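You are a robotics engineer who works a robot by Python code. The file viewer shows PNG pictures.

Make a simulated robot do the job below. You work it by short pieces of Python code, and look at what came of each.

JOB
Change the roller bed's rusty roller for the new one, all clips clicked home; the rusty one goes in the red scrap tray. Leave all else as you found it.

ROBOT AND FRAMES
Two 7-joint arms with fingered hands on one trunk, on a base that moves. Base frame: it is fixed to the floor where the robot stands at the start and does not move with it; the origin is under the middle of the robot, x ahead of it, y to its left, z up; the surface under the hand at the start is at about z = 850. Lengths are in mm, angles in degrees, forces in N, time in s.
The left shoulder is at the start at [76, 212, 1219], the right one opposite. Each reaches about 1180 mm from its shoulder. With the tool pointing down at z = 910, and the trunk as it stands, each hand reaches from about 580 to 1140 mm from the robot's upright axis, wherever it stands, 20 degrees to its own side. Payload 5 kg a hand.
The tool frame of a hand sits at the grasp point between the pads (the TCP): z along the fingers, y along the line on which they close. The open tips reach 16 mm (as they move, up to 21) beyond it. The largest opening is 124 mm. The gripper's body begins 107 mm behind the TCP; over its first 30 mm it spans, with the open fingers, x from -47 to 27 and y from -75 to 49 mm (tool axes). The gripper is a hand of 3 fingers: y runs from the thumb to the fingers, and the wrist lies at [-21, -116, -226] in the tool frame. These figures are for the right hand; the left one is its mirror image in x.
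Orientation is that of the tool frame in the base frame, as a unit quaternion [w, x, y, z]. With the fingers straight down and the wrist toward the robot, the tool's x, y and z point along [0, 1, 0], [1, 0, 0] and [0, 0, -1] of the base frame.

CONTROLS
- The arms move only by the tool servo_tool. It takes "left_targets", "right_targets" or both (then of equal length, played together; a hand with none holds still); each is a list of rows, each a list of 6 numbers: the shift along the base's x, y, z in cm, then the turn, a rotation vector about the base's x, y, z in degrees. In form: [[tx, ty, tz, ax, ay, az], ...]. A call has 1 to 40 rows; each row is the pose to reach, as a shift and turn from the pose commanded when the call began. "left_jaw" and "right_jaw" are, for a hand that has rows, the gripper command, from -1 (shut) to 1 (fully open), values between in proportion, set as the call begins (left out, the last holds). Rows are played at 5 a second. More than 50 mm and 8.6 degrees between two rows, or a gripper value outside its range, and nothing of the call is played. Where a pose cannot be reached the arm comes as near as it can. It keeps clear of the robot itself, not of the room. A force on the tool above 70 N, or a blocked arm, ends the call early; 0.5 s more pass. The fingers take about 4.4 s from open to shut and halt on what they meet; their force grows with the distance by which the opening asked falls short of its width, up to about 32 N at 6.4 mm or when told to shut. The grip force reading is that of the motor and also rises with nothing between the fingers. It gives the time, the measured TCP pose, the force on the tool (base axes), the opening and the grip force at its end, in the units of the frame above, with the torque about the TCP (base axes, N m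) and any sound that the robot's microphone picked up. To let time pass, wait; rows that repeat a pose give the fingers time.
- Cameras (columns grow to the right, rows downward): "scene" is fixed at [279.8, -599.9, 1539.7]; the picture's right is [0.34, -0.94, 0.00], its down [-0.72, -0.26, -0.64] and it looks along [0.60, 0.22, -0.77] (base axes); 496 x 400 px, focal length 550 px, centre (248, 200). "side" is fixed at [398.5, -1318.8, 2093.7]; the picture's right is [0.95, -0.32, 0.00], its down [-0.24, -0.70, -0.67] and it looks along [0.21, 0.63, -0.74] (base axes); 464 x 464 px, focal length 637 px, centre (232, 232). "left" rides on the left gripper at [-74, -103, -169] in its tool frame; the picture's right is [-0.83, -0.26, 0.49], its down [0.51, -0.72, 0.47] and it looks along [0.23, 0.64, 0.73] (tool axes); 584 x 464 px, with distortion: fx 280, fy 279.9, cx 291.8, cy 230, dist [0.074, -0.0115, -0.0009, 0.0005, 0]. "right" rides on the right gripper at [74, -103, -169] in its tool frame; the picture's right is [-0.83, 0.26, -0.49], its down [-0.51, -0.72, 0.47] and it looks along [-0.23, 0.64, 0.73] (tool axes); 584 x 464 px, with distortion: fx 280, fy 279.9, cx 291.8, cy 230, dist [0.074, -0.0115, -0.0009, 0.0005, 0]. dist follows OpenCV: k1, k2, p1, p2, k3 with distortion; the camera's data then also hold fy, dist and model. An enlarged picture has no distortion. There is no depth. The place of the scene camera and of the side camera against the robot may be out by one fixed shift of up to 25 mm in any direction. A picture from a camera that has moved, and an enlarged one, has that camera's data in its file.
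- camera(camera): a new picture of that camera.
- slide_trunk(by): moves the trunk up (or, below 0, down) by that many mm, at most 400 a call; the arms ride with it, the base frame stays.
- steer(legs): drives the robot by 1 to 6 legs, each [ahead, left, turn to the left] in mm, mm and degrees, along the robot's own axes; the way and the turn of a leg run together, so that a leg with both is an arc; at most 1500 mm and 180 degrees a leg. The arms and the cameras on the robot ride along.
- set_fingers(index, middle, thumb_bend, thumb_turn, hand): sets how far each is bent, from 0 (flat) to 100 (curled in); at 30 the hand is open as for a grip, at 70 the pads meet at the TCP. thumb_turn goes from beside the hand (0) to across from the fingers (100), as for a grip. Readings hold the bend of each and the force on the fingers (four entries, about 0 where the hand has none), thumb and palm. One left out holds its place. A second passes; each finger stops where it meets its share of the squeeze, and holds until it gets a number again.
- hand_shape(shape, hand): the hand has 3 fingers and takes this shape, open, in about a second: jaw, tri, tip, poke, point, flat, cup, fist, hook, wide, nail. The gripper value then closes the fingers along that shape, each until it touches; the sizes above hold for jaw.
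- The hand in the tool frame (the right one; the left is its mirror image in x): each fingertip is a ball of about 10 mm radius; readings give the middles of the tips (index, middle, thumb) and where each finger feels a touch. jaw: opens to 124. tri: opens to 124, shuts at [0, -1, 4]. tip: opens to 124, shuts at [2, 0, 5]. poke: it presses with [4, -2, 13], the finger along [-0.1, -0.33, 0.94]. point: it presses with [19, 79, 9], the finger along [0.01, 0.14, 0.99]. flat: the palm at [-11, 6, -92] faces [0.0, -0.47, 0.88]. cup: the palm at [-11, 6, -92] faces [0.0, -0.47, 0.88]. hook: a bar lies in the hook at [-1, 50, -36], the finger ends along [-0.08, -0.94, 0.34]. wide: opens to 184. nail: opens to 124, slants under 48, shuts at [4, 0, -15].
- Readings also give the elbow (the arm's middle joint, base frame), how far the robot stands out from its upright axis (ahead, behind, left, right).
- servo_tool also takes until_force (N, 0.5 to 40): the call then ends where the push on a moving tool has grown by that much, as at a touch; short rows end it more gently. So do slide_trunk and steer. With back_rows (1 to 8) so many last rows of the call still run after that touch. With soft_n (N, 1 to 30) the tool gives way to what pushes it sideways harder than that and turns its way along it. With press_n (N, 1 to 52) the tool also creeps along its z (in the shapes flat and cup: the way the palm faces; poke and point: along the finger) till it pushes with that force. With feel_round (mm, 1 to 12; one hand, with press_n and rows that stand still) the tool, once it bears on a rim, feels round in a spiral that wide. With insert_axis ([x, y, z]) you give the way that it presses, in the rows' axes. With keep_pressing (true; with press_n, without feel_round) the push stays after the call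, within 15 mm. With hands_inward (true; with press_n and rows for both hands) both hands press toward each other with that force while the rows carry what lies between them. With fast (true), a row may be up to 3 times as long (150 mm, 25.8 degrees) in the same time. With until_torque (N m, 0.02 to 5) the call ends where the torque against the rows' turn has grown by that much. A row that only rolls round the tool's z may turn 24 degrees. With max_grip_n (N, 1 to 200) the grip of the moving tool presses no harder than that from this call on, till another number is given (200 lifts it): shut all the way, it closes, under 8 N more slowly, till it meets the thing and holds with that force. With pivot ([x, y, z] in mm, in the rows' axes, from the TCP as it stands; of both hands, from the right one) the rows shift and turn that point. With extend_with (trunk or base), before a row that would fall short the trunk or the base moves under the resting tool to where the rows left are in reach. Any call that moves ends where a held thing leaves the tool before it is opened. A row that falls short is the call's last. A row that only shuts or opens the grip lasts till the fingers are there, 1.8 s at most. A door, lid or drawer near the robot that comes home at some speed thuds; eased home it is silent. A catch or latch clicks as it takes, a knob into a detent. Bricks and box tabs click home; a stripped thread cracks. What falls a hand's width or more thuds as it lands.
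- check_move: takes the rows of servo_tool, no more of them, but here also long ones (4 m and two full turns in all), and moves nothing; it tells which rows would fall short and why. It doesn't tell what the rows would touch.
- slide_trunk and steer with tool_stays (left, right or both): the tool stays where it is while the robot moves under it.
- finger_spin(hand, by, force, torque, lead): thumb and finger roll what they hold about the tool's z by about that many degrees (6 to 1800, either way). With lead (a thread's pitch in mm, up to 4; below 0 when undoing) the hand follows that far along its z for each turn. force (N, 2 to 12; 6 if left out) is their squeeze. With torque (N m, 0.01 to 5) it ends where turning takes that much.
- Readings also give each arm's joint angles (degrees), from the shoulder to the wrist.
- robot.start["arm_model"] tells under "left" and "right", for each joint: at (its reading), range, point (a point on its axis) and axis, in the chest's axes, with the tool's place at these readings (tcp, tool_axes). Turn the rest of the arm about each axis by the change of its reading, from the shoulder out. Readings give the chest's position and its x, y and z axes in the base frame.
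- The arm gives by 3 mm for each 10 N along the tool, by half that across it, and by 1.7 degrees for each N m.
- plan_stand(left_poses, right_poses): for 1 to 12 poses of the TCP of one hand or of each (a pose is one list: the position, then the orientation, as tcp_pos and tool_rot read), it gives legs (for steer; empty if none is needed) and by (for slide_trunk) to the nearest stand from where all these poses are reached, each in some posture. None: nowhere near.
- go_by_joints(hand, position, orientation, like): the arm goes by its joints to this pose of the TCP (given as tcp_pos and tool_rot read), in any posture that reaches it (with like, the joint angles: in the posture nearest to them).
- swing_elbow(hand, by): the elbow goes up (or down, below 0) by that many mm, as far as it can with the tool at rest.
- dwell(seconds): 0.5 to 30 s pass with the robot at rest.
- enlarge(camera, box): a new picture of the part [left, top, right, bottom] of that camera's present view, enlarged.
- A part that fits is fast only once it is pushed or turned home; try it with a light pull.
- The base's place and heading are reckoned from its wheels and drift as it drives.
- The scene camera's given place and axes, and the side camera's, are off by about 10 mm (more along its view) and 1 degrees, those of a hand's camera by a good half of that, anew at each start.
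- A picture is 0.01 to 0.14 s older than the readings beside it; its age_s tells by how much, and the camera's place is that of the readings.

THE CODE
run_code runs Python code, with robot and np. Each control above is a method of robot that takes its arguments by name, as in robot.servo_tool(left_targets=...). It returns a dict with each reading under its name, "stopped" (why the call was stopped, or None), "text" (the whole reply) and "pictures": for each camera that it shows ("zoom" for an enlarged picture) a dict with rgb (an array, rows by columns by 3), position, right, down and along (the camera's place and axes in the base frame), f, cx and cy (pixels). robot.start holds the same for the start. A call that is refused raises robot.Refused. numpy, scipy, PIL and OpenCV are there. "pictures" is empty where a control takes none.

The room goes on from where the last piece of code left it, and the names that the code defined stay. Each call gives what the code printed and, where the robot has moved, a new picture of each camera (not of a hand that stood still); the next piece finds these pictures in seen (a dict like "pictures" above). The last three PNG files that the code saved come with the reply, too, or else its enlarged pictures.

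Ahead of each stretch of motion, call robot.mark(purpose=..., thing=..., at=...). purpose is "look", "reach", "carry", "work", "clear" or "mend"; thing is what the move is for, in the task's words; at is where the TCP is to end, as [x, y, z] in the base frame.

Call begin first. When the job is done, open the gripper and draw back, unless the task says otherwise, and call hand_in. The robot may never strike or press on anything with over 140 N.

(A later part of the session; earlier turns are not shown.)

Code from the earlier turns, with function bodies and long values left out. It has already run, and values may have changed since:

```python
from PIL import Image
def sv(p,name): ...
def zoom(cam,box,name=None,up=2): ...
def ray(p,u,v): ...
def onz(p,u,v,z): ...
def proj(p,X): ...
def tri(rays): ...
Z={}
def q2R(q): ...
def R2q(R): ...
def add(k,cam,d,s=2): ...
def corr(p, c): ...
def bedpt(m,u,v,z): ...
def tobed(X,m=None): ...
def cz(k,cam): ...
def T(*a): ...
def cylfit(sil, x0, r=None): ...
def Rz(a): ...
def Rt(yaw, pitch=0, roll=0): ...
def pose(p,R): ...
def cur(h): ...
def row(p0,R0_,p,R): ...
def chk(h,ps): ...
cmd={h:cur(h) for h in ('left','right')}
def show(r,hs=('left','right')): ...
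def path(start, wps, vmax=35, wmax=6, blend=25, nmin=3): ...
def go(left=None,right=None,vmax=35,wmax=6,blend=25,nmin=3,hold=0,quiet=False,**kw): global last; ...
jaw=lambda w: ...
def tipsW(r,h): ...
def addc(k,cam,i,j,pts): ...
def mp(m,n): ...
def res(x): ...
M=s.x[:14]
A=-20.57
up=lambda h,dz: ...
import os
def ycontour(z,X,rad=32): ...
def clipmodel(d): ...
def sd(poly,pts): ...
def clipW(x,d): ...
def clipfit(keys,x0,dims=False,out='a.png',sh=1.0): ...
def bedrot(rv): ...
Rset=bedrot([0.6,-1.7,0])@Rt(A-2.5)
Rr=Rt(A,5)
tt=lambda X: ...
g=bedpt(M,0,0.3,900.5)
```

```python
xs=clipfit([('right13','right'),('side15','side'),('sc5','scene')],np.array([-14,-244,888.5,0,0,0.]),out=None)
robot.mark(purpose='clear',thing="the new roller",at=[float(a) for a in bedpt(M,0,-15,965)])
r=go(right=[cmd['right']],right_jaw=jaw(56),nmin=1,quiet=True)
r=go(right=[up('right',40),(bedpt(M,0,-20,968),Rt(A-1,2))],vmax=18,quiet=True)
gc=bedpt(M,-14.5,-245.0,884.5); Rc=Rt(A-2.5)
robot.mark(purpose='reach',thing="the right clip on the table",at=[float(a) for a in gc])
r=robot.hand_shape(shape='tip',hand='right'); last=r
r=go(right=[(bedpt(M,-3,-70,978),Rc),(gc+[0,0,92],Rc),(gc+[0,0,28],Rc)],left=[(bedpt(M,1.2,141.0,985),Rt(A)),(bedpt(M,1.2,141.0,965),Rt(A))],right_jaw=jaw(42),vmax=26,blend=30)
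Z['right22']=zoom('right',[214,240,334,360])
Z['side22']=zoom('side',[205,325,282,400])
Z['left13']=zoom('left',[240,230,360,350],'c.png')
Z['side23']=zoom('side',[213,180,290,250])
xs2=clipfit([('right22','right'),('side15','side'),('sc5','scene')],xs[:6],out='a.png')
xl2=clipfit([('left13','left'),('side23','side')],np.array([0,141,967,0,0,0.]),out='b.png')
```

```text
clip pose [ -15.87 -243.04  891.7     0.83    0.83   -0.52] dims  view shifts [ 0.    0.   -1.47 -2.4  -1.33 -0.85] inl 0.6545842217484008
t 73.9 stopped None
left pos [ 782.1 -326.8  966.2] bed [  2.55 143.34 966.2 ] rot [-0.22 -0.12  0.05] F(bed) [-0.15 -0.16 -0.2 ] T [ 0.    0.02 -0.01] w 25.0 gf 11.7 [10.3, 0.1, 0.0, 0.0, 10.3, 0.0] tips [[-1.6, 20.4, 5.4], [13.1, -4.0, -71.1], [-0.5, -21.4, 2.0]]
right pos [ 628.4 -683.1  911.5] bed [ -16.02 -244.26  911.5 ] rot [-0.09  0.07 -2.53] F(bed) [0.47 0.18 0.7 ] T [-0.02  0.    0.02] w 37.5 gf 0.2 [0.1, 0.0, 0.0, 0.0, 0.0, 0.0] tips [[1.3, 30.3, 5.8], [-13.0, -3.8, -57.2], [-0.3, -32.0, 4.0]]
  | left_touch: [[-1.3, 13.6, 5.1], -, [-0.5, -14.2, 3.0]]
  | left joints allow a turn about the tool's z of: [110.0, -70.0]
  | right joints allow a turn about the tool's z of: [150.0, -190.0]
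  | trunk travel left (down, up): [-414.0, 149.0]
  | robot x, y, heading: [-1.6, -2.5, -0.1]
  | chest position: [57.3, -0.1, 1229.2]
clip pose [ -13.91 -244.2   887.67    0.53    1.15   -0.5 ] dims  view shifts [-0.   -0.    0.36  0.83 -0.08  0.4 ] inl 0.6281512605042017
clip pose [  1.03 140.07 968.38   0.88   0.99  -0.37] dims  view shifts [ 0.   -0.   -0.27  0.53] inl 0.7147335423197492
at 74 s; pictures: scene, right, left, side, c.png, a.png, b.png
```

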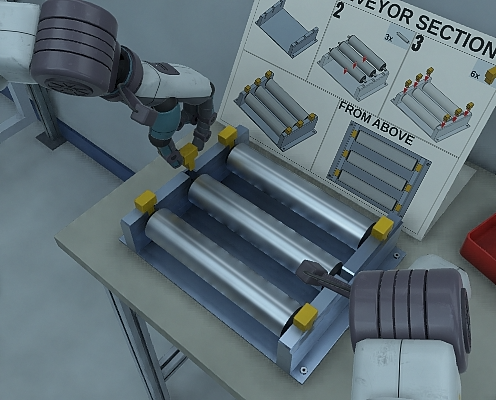

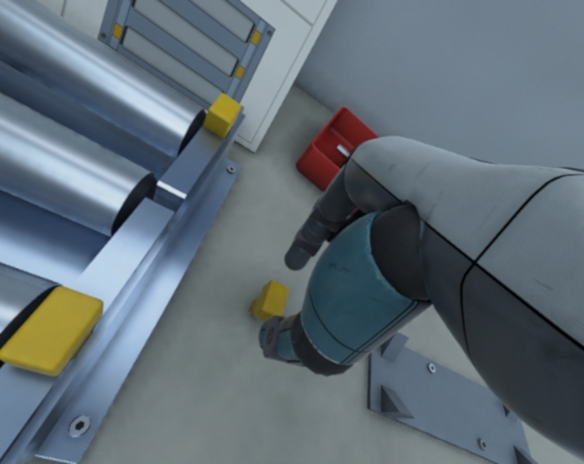

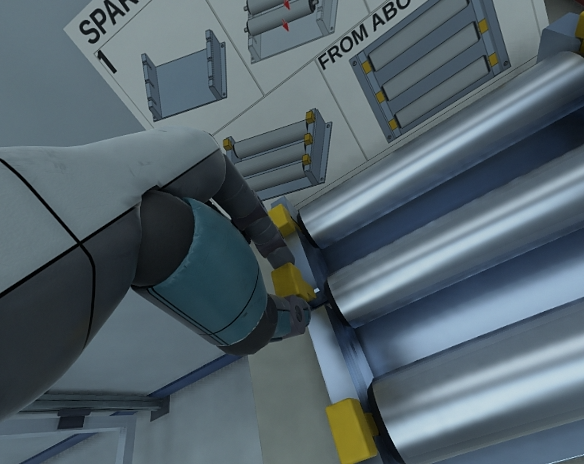

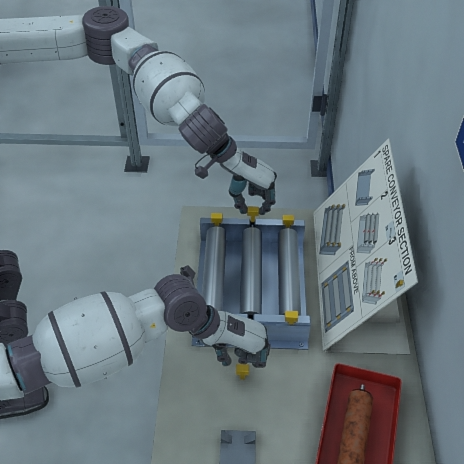

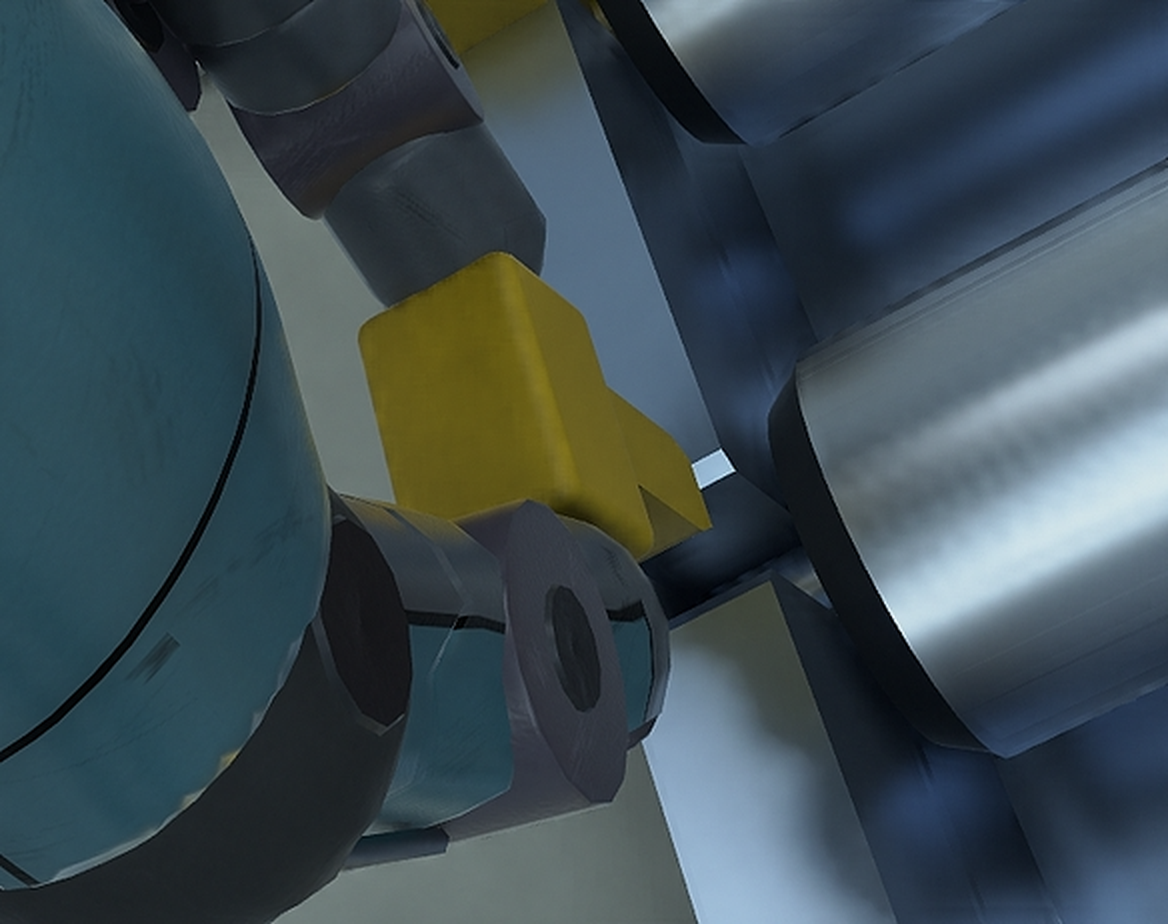

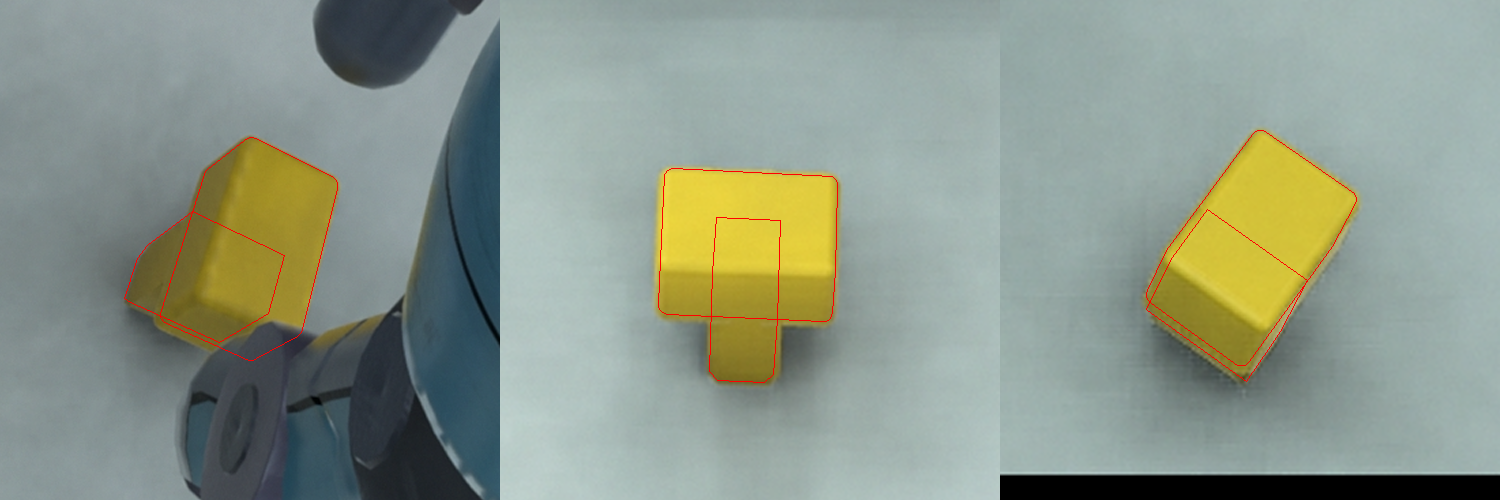

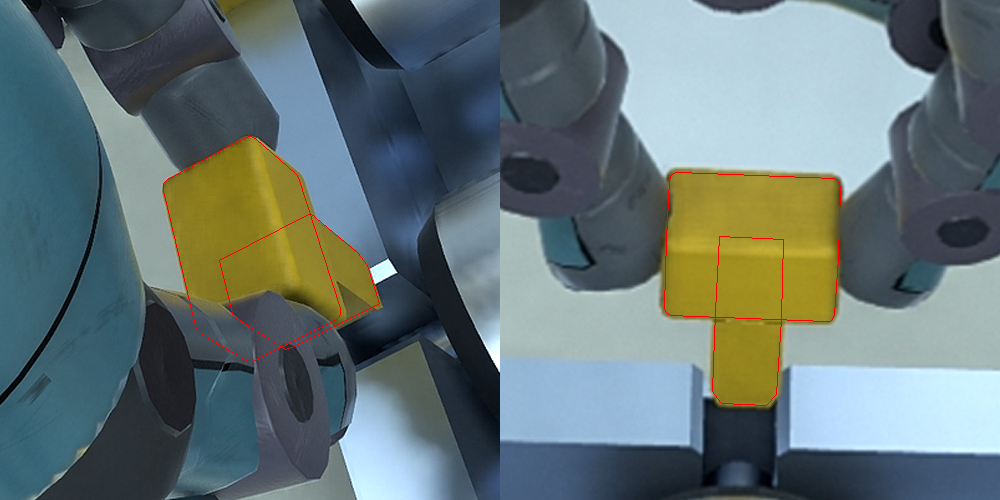

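```python
Z['sc7']=zoom('scene',[150,125,240,200],'c.png')
refL=clipfit([('sc1','scene'),('side5','side')],np.array([0,141,940.3,0,0,0.]),out=None,sh=0.05)
refR=clipfit([('sc2','scene'),('side1','side')],np.array([0,-141,940.3,0,0,0.]),out='a.png',sh=0.05)
xl3=clipfit([('sc7','scene'),('side23','side')],xl2[:6],out='b.png',sh=0.05)
```

```text
clip pose [  0.61 142.17 939.62  -2.06  -0.32  -0.66] dims  view shifts [ 0.02  0.04  0.08 -0.27] inl 0.4331395348837209
clip pose [  -0.53 -141.37  941.69    4.66   -2.92   -2.77] dims  view shifts [ 0.    0.01  0.05 -0.06] inl 0.4582210242587601
clip pose [  1.09 141.81 967.52   1.82  -0.08  -1.87] dims  view shifts [ 0.01  0.03  0.04 -0.19] inl 0.5435435435435435
at 74 s; pictures: c.png, a.png, b.png
```

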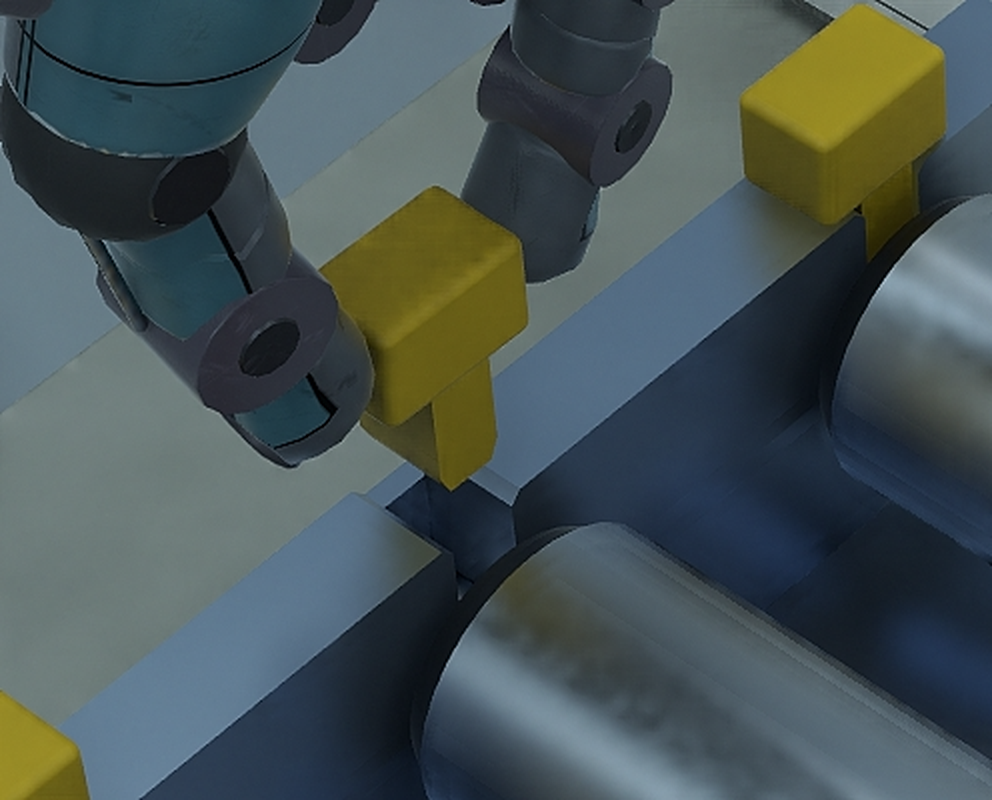

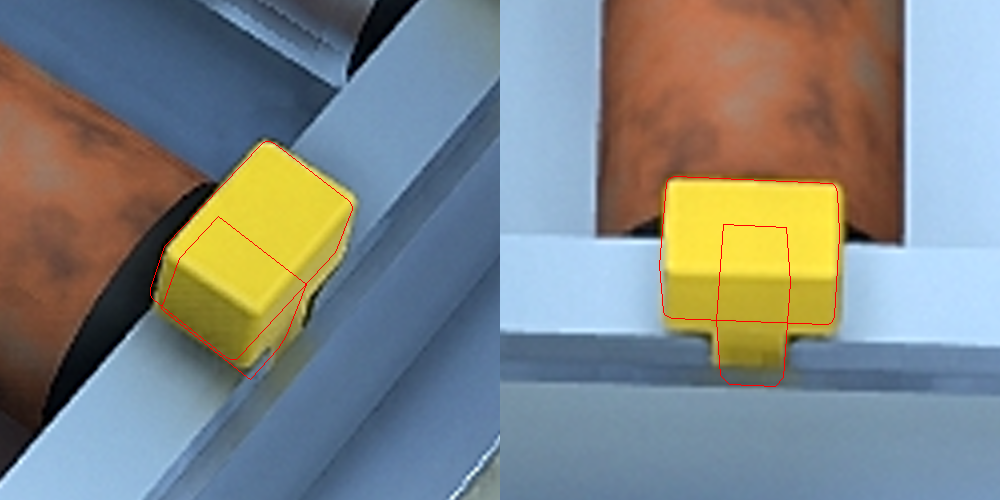

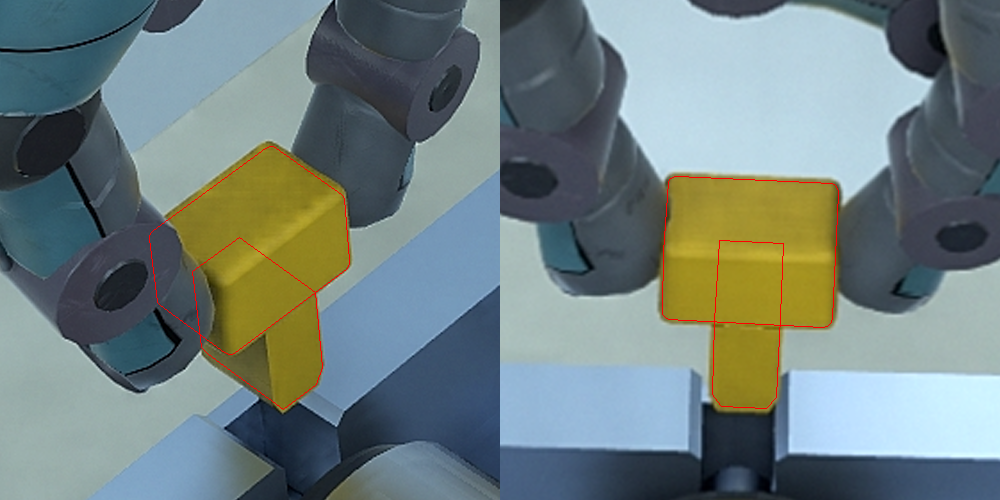

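```python
def sv2(k,name): 
    im=Image.fromarray(np.asarray(Z[k]['rgb']).astype(np.uint8)); im.resize((im.width*2,im.height*2),Image.LANCZOS).save(name)
c=ycontour(cz('side23','side'),bedpt(M,0,141,962)); b=c[c[:,1]>c[:,1].max()-1.5]; e=b.mean(0)*2+[0,1]; print(e)
X=T(('sc7','scene',471,475),('side23','side',*e)); print('tongue foot inner edge',X)
print('by left cam',tobed(onz(cz('left13','left'),701/2,496/2,X[0][2])),'slot',tobed(onz(cz('left13','left'),747/2,515/2,923.8)),'slot scene',tobed(onz(cz('sc7','scene'),481/2,520.5/2,923.8)))
for f in ('a.png','b.png','c.png'): os.remove(f)
```

```text
[480.46 544.21]
tongue foot inner edge (array([ 777.78, -334.41,  930.23]), array([  1.18, 134.69, 930.23]), array([0.25, 0.25]))
by left cam [  0.65 132.65 930.23] slot [ -0.45 130.54 923.8 ] slot scene [ -0.12 132.35 923.8 ]
at 74 s; pictures: none, as the robot has not moved
```

```python
RL=bedrot([-1.0,0,0.5])@Rt(A)
gc=bedpt(M,-13.6,-245.3,884.8)
robot.mark(purpose='carry',thing="the left clip, into its slot",at=[float(a) for a in bedpt(M,0.2,139.5,938.5)])
r=go(left=[(bedpt(M,0.2,139.5,961),RL),(bedpt(M,0.2,139.5,941),RL)],right=[(gc+[0,0,20],Rset),(gc,Rset)],vmax=4,until_force=4)
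Z['sc8']=zoom('scene',[150,125,240,200],'a.png')
Z['right23']=zoom('right',[224,230,344,350],'b.png')
Z['side24']=zoom('side',[205,325,282,400],'c.png')
```

```text
t 76.2 stopped None
left pos [ 778.2 -329.   942.3] bed [ -0.32 139.91 942.3 ] rot [-0.96 -0.17  0.62] F(bed) [ 0.63  0.02 -0.2 ] T [ 0.03 -0.02  0.01] w 25.0 gf 11.5 [10.8, 0.0, 0.1, 0.1, 10.0, 0.0] tips [[-1.9, 21.4, 5.0], [13.1, -4.0, -71.1], [-0.5, -21.4, 2.0]]
right pos [ 628.  -684.5  884.9] bed [ -15.9  -245.71  884.9 ] rot [ 0.45 -1.57 -2.53] F(bed) [-0.12 -0.26 -0.2 ] T [0.02 0.02 0.01] w 37.5 gf 0.1 [0.1, 0.0, 0.0, 0.0, 0.1, 0.0] tips [[1.3, 30.3, 5.8], [-13.0, -3.8, -57.2], [-0.3, -32.0, 4.0]]
  | left_touch: [[-2.2, 13.5, 5.2], -, [0.2, -14.3, 2.6]]
  | left joints allow a turn about the tool's z of: [110.0, -70.0]
  | right joints allow a turn about the tool's z of: [150.0, -50.0]
  | trunk travel left (down, up): [-414.0, 149.0]
  | robot x, y, heading: [-1.6, -2.5, -0.1]
  | chest position: [57.3, -0.1, 1229.2]
at 76 s; pictures: scene, right, left, side, a.png, b.png, c.png
```

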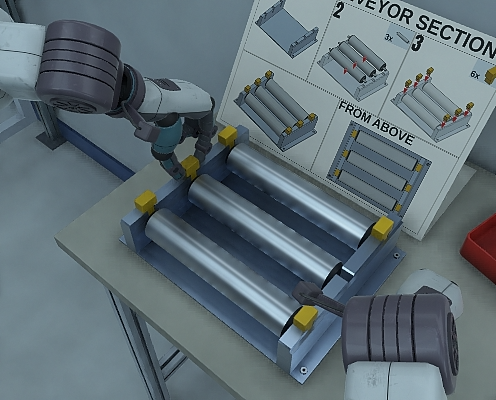

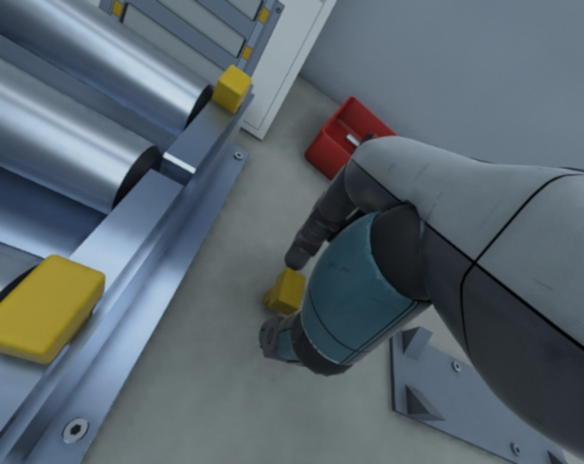

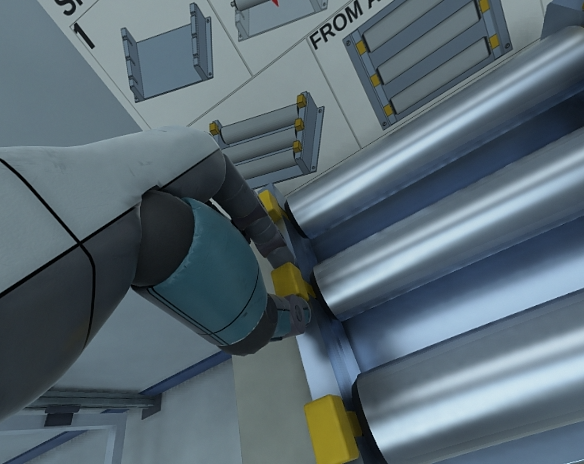

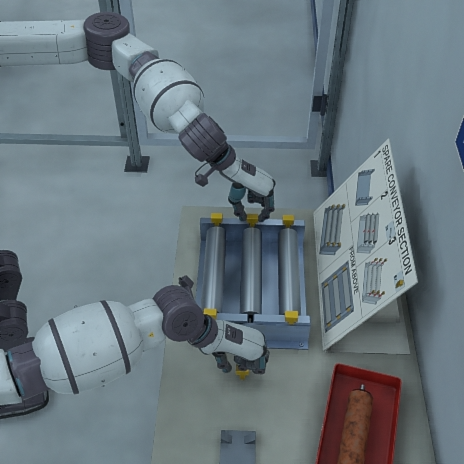

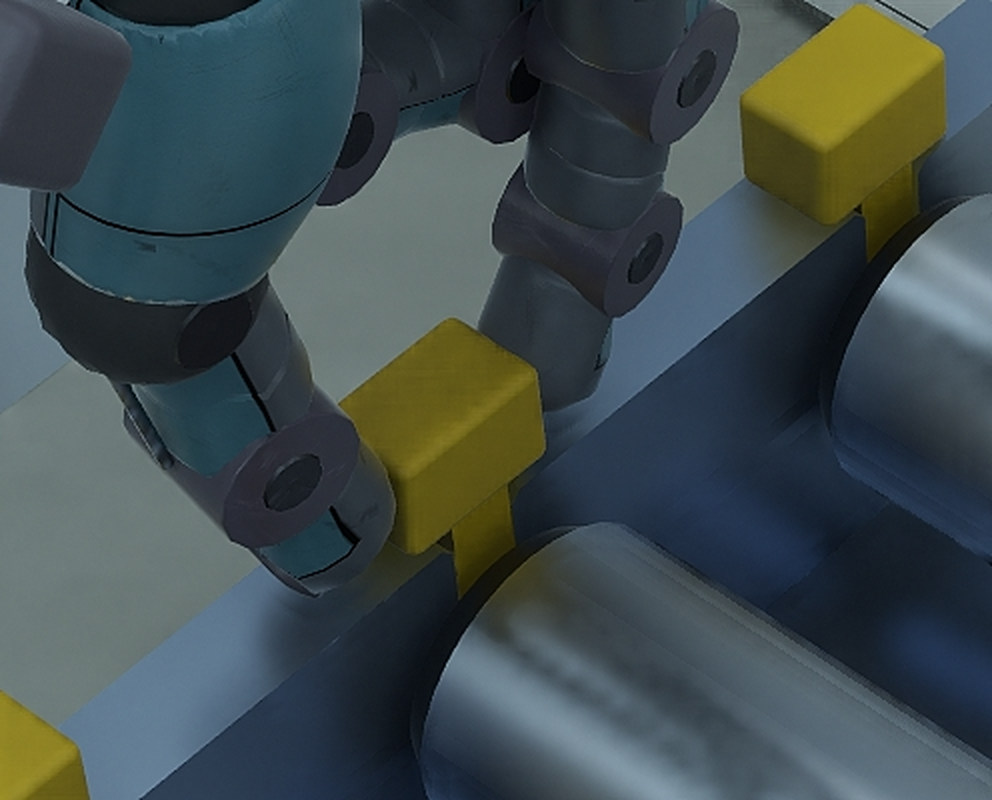

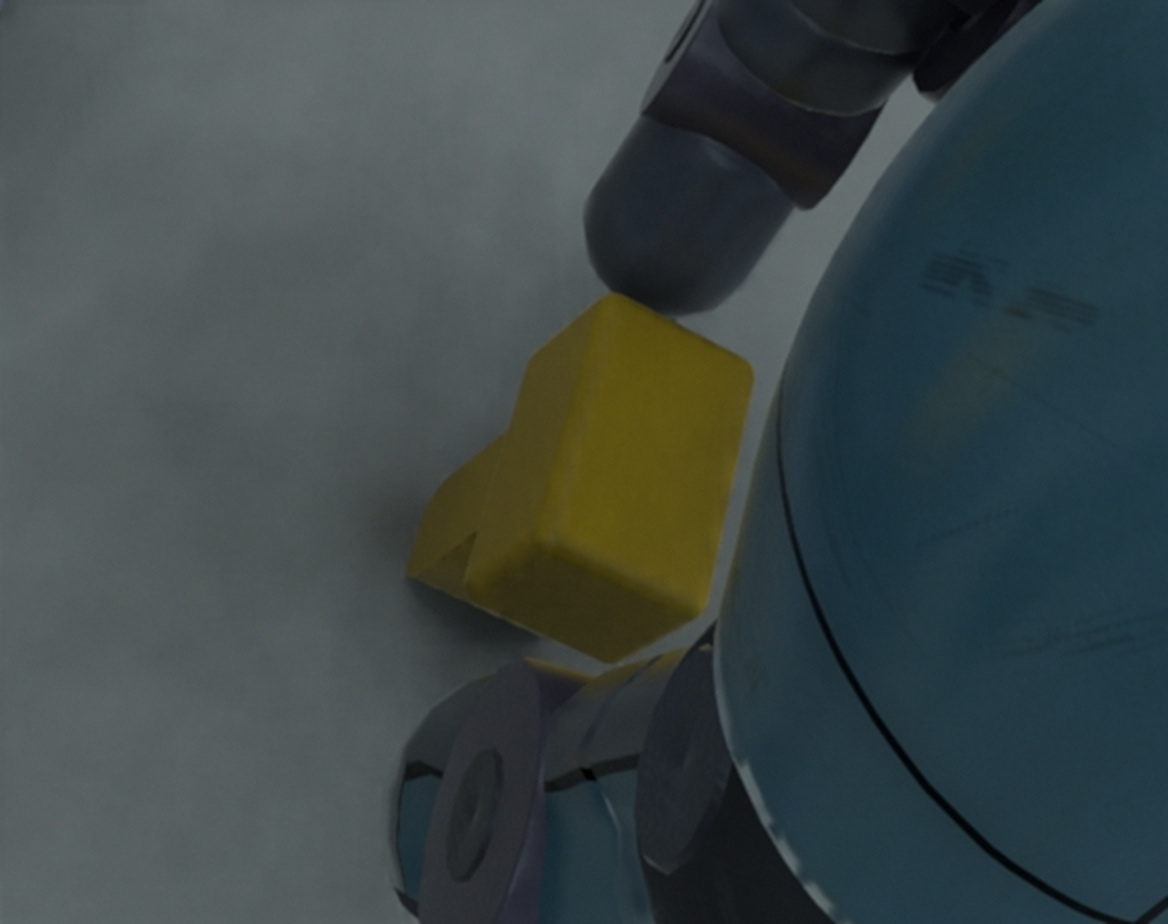

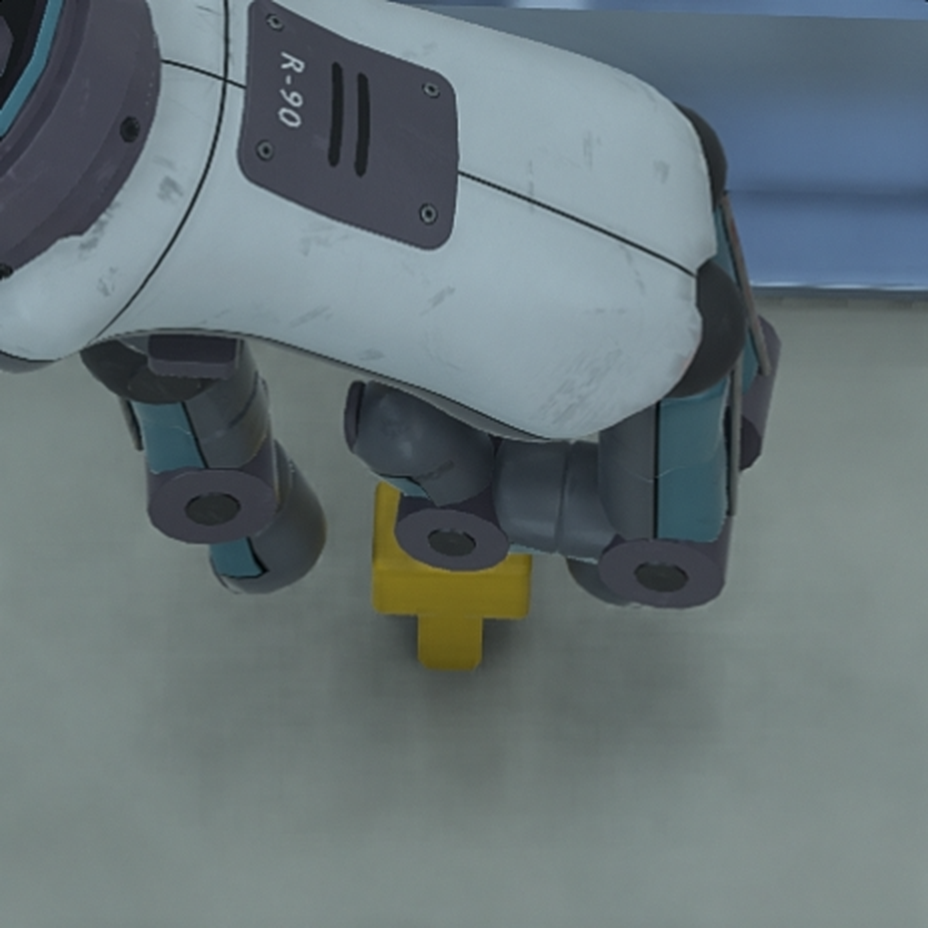

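```python
robot.mark(purpose='work',thing="press the left clip home",at=[float(a) for a in bedpt(M,0.4,139.7,938)])
r=go(left=[(bedpt(M,0.4,139.7,933.5),RL)],vmax=1.2,until_force=14,max_grip_n=18)
Z['sc9']=zoom('scene',[150,125,240,200],'a.png')
Z['left14']=zoom('left',[220,210,360,380],'b.png')
Z['side25']=zoom('side',[213,190,290,250],'c.png')
```

```text
t 78.2 stopped None
left pos [ 779.6 -327.4  939. ] bed [  0.42 141.9  939.  ] rot [-1.18 -0.3   0.53] F(bed) [-0.68  0.39  7.9 ] T [ 0.01 -0.16 -0.03] w 24.3 gf 17.6 [20.2, 0.0, 0.0, 0.0, 16.9, 0.0] tips [[-1.9, 21.4, 5.0], [13.1, -4.0, -71.1], [0.7, -22.0, 3.5]]
  | left_touch: [[-3.3, 14.9, 7.3], -, [0.4, -13.9, 3.0]]
  | left joints allow a turn about the tool's z of: [110.0, -70.0]
  | trunk travel left (down, up): [-414.0, 149.0]
  | robot x, y, heading: [-1.6, -2.5, -0.1]
  | chest position: [58.3, 1.1, 1228.7]
  | heard: snap
at 78 s; pictures: scene, left, side, a.png, b.png, c.png
```

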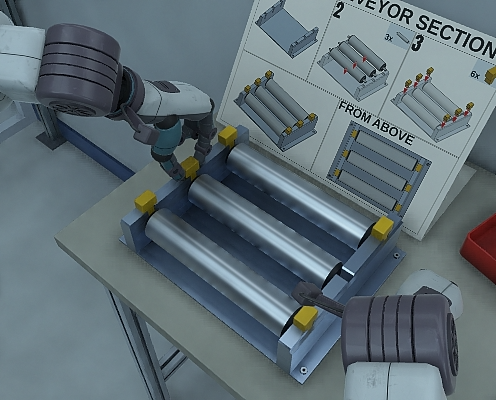

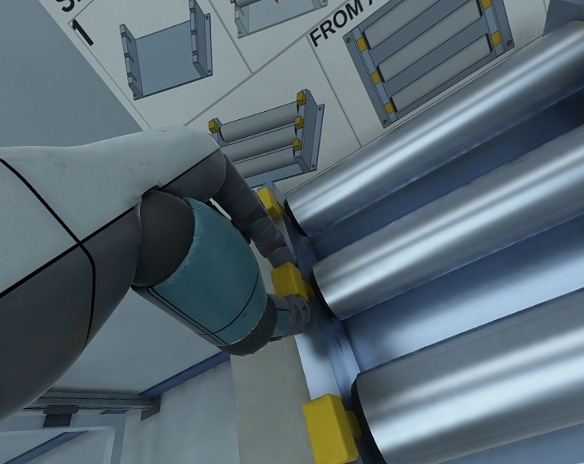

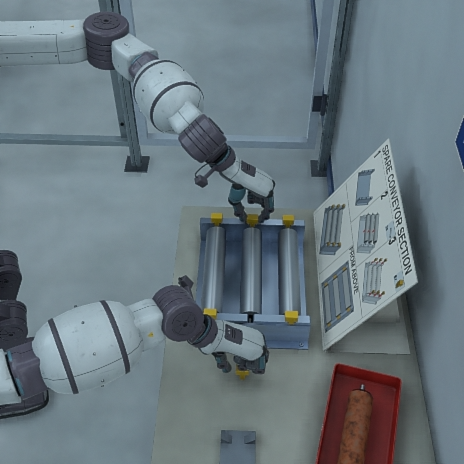

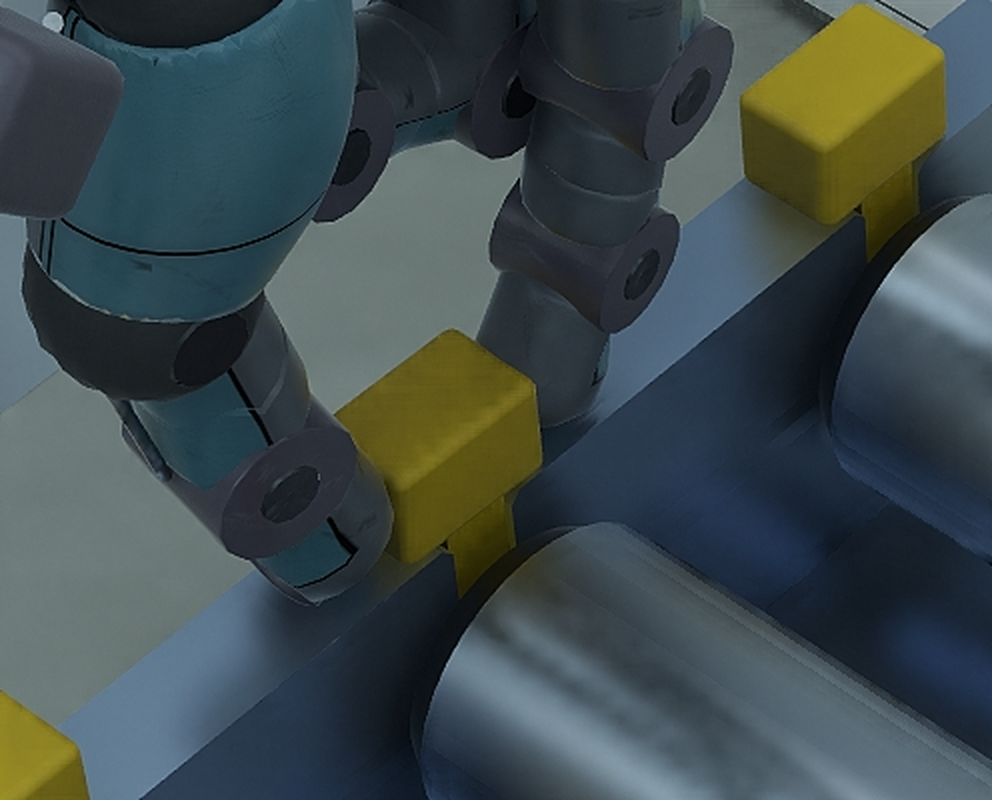

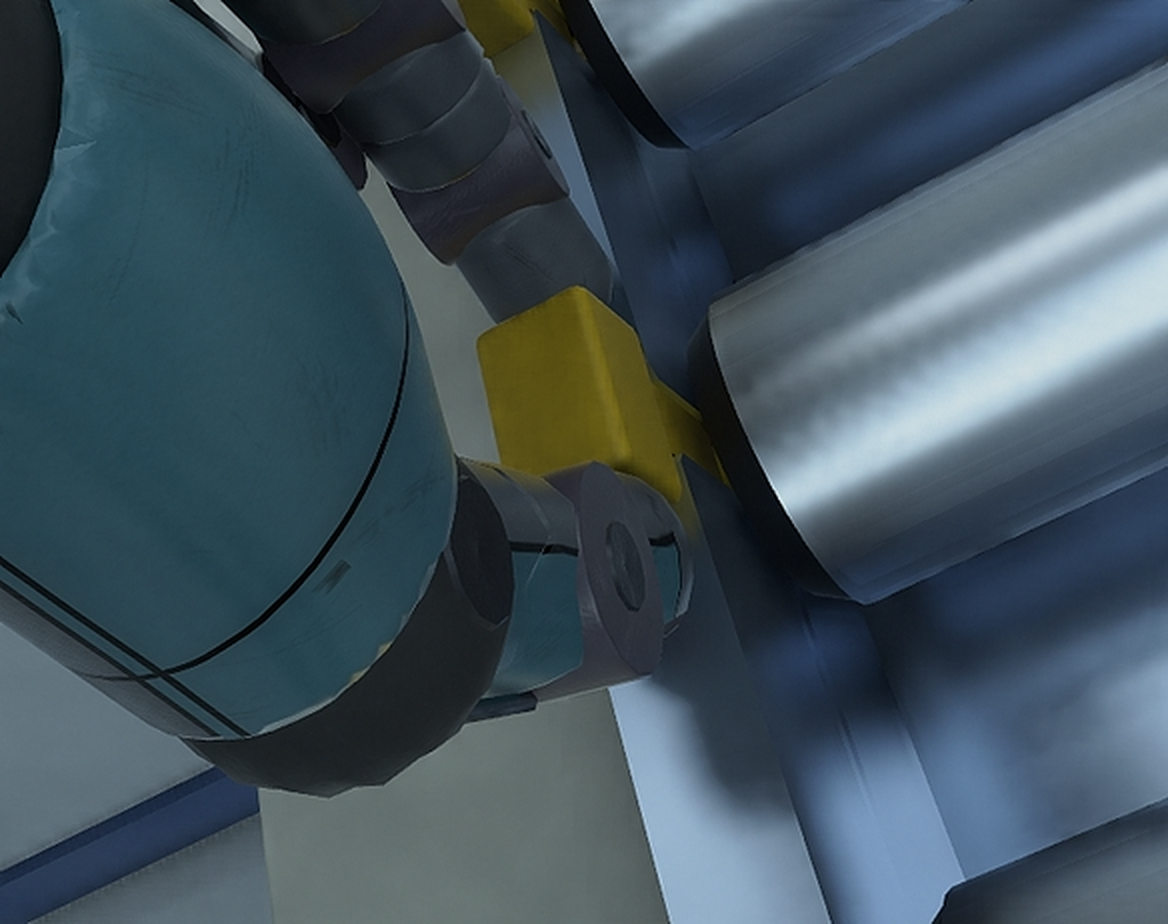

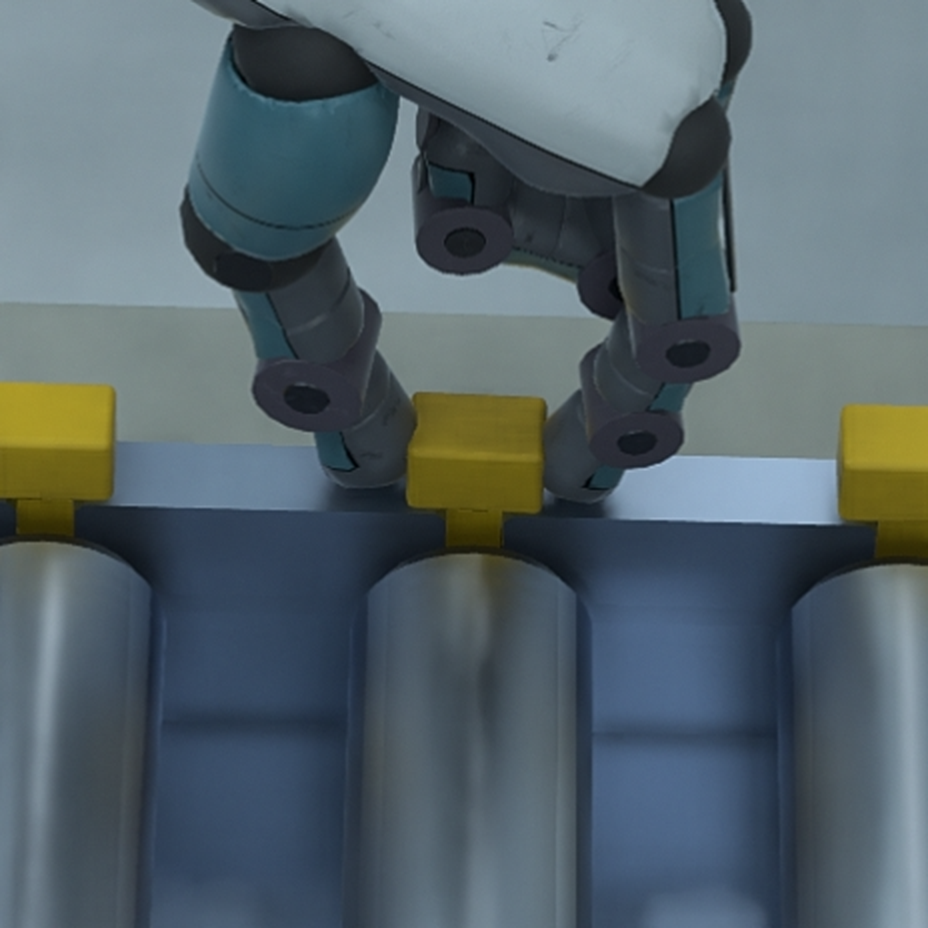

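```python
robot.mark(purpose='work',thing="try the left clip with a light pull",at=[float(a) for a in bedpt(M,0.4,139.7,939.6)])
r=go(left=[(bedpt(M,0.4,139.7,939.6),RL)],vmax=2.5,hold=3)
for f in ('a.png','b.png','c.png'): os.remove(f)
```

```text
t 79.9 stopped None
left pos [ 779.8 -327.3  939.7] bed [  0.58 142.06 939.7 ] rot [-1.3  -0.07  0.62] F(bed) [ 1.04  0.92 -3.9 ] T [ 0.06 -0.07  0.03] w 23.7 gf 18.1 [15.9, 0.0, 0.1, 0.0, 15.1, 0.0] tips [[-1.9, 21.4, 5.0], [13.1, -4.0, -71.1], [0.1, -22.0, 3.3]]
  | left_mean force: [1.06, 0.12, -3.66]
  | left_touch: [[-1.7, 14.4, 5.3], -, [-0.2, -13.9, 2.8]]
  | right_mean force: [-0.21, -0.07, 0.29]
  | left joints allow a turn about the tool's z of: [110.0, -70.0]
  | trunk travel left (down, up): [-414.0, 149.0]
  | robot x, y, heading: [-1.6, -2.5, -0.1]
  | chest position: [60.8, -1.2, 1229.2]
at 80 s; pictures: scene, side
```

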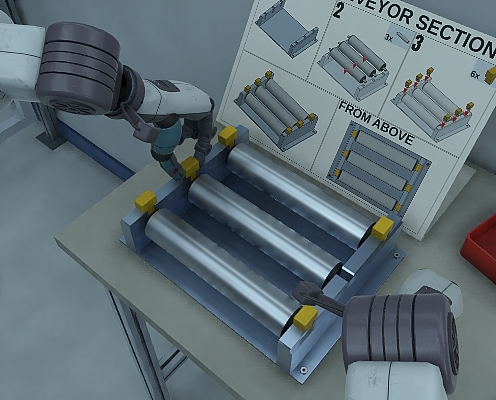

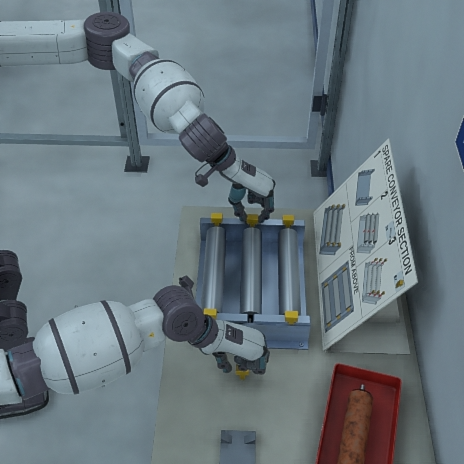

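```python
robot.mark(purpose='reach',thing="the right clip on the table",at=[float(a) for a in gc])
r=go(left=[(bedpt(M,0.4,139.7,938.9),RL)],right=[(gc,Rset)],left_jaw=jaw(46),right_jaw=-1,max_grip_n=7,nmin=1,hold=5)
Z['right24']=zoom('right',[224,230,344,350],'b.png')
Z['side26']=zoom('side',[205,325,282,400],'c.png')
```

```text
t 83.2 stopped None
left pos [ 779.1 -329.2  938.9] bed [  0.59 140.04 938.9 ] rot [-1.4  -0.01  0.62] F(bed) [ 0.39 -0.18  0.  ] T [-0.01 -0.01  0.  ] w 46.0 gf 0.0 [0.1, 0.0, 0.0, 0.0, 0.0, 0.0] tips [[-1.4, 32.6, 4.5], [12.9, -5.0, -57.5], [0.0, -33.7, 3.2]]
right pos [ 629.4 -684.5  884.1] bed [ -14.59 -245.21  884.1 ] rot [ 0.45 -1.57 -2.69] F(bed) [ 0.16 -0.15  0.5 ] T [-0.   -0.04 -0.01] w 24.6 gf 7.2 [6.1, 0.1, 0.0, 0.0, 6.1, 0.1] tips [[2.1, 20.8, 5.0], [-12.5, -3.5, -70.6], [0.3, -22.1, 2.8]]
  | left_mean force: [0.09, 0.08, -0.04]
  | right_mean force: [-0.1, 0.32, 0.0]
  | right_touch: [[0.4, 14.2, 5.1], -, [0.4, -14.1, 3.5]]
  | left joints allow a turn about the tool's z of: [110.0, -70.0]
  | right joints allow a turn about the tool's z of: [150.0, -190.0]
  | trunk travel left (down, up): [-415.0, 149.0]
  | robot x, y, heading: [-1.6, -2.5, -0.1]
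  | chest position: [57.7, 0.1, 1229.9]
at 83 s; pictures: scene, right, left, side, b.png, c.png
```

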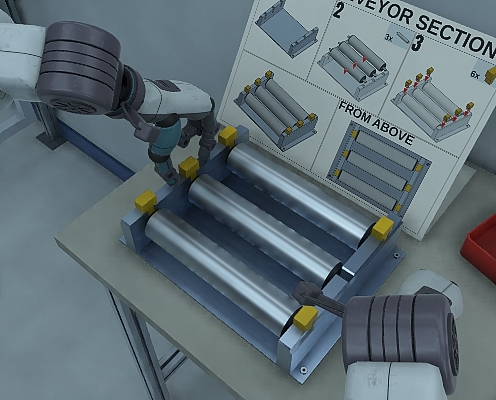

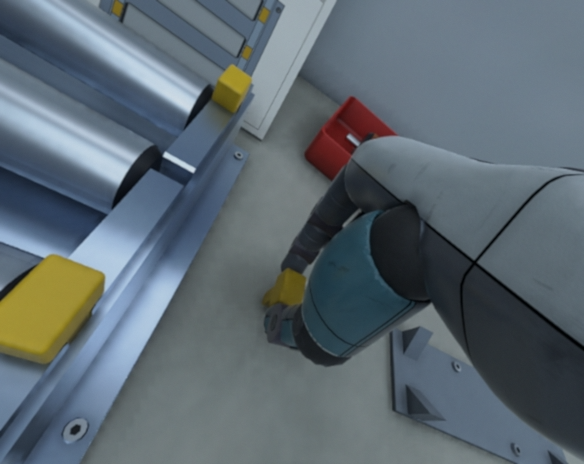

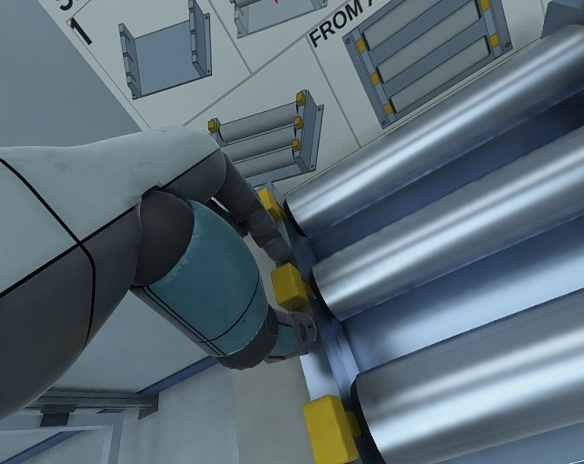

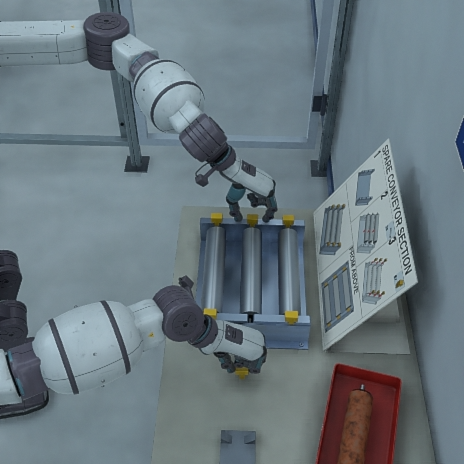

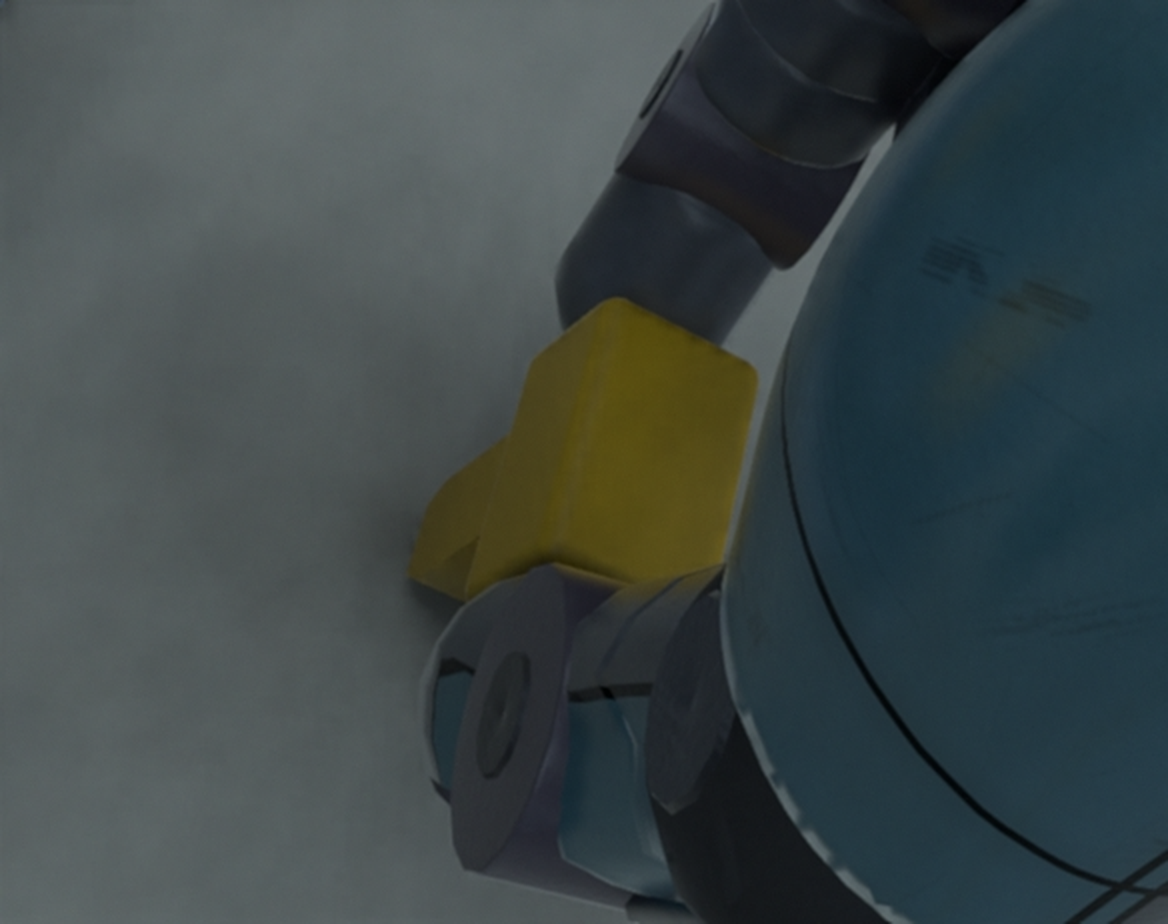

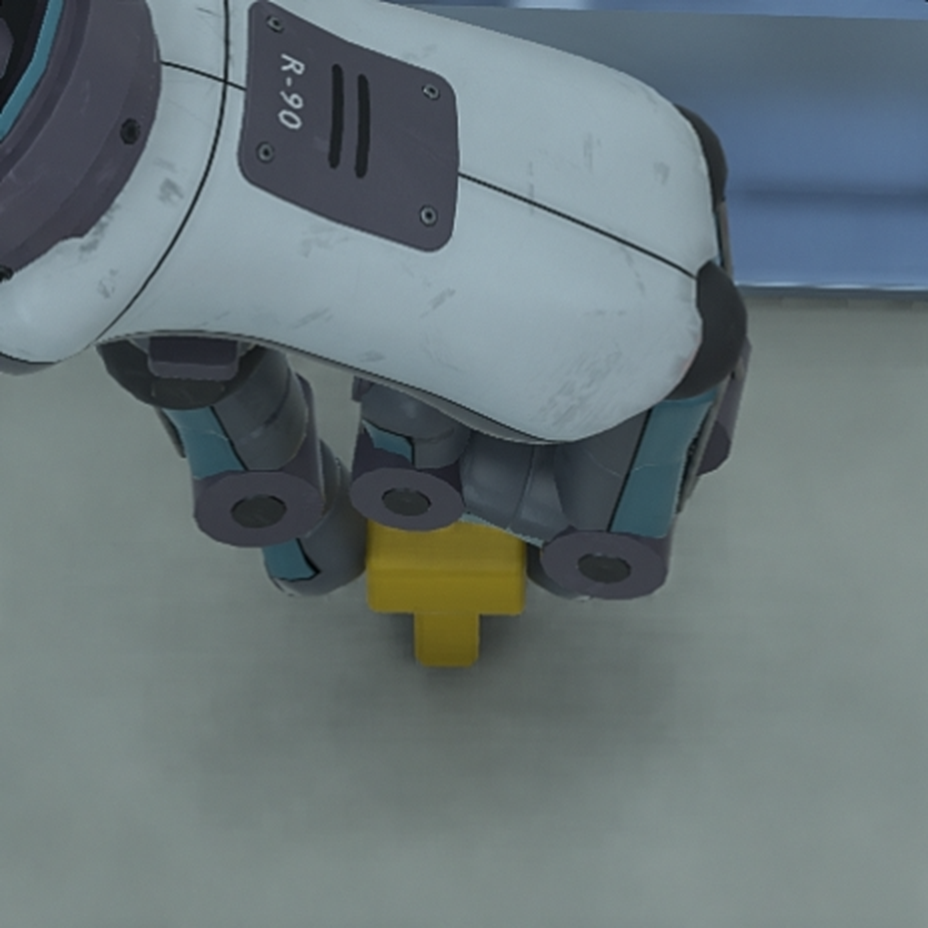

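```python
RR=bedrot([0.6,0.2,0])@Rt(A-2.8)
hv=bedpt(M,0.6,-142.0,963)
robot.mark(purpose='carry',thing="the right clip, into its slot",at=[float(a) for a in bedpt(M,0.6,-142.0,937)])
r=go(right=[up('right',55),(bedpt(M,-10,-215,978),RR),(hv+[0,0,15],RR),(hv,RR)],left=[up('left',55),(bedpt(M,-30,290,1070),Rt(A+10))],left_jaw=1,max_grip_n=12,vmax=22,blend=22)
Z['right25']=zoom('right',[214,230,344,360],'a.png')
Z['side27']=zoom('side',[213,275,290,345],'b.png')
Z['sc10']=zoom('scene',[305,225,395,300],'c.png')
```

```text
t 86.2 stopped None
left pos [ 804.2 -176.6 1071.9] bed [ -29.58  291.71 1071.9 ] rot [-0.32 -0.06 10.18] F(bed) [-0.19 -0.07 -0.8 ] T [-0.02  0.02 -0.01] w 116.5 gf 0.0 [0.0, 0.0, 0.1, 0.1, 0.0, 0.0] tips [[-0.8, 68.5, 3.8], [12.7, -3.8, -56.9], [0.4, -73.1, 2.1]]
right pos [ 679.4 -591.9  963.1] bed [  -0.35 -140.95  963.1 ] rot [ 0.38  0.15 -2.59] F(bed) [-1.12  0.43  0.4 ] T [-0.02  0.    0.  ] w 23.6 gf 12.1 [11.6, 0.0, 0.0, 0.0, 11.6, 0.0] tips [[2.1, 20.8, 5.0], [-12.5, -3.5, -70.6], [0.3, -22.1, 2.8]]
  | right_touch: [[2.1, 14.1, 4.6], -, [-0.1, -13.9, 2.8]]
  | left joints allow a turn about the tool's z of: [140.0, -120.0]
  | right joints allow a turn about the tool's z of: [140.0, -200.0]
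  | trunk travel left (down, up): [-415.0, 149.0]
  | robot x, y, heading: [-1.6, -2.5, -0.1]
  | chest position: [58.6, -0.1, 1227.6]
at 89 s; pictures: scene, right, left, side, a.png, b.png, c.png
```

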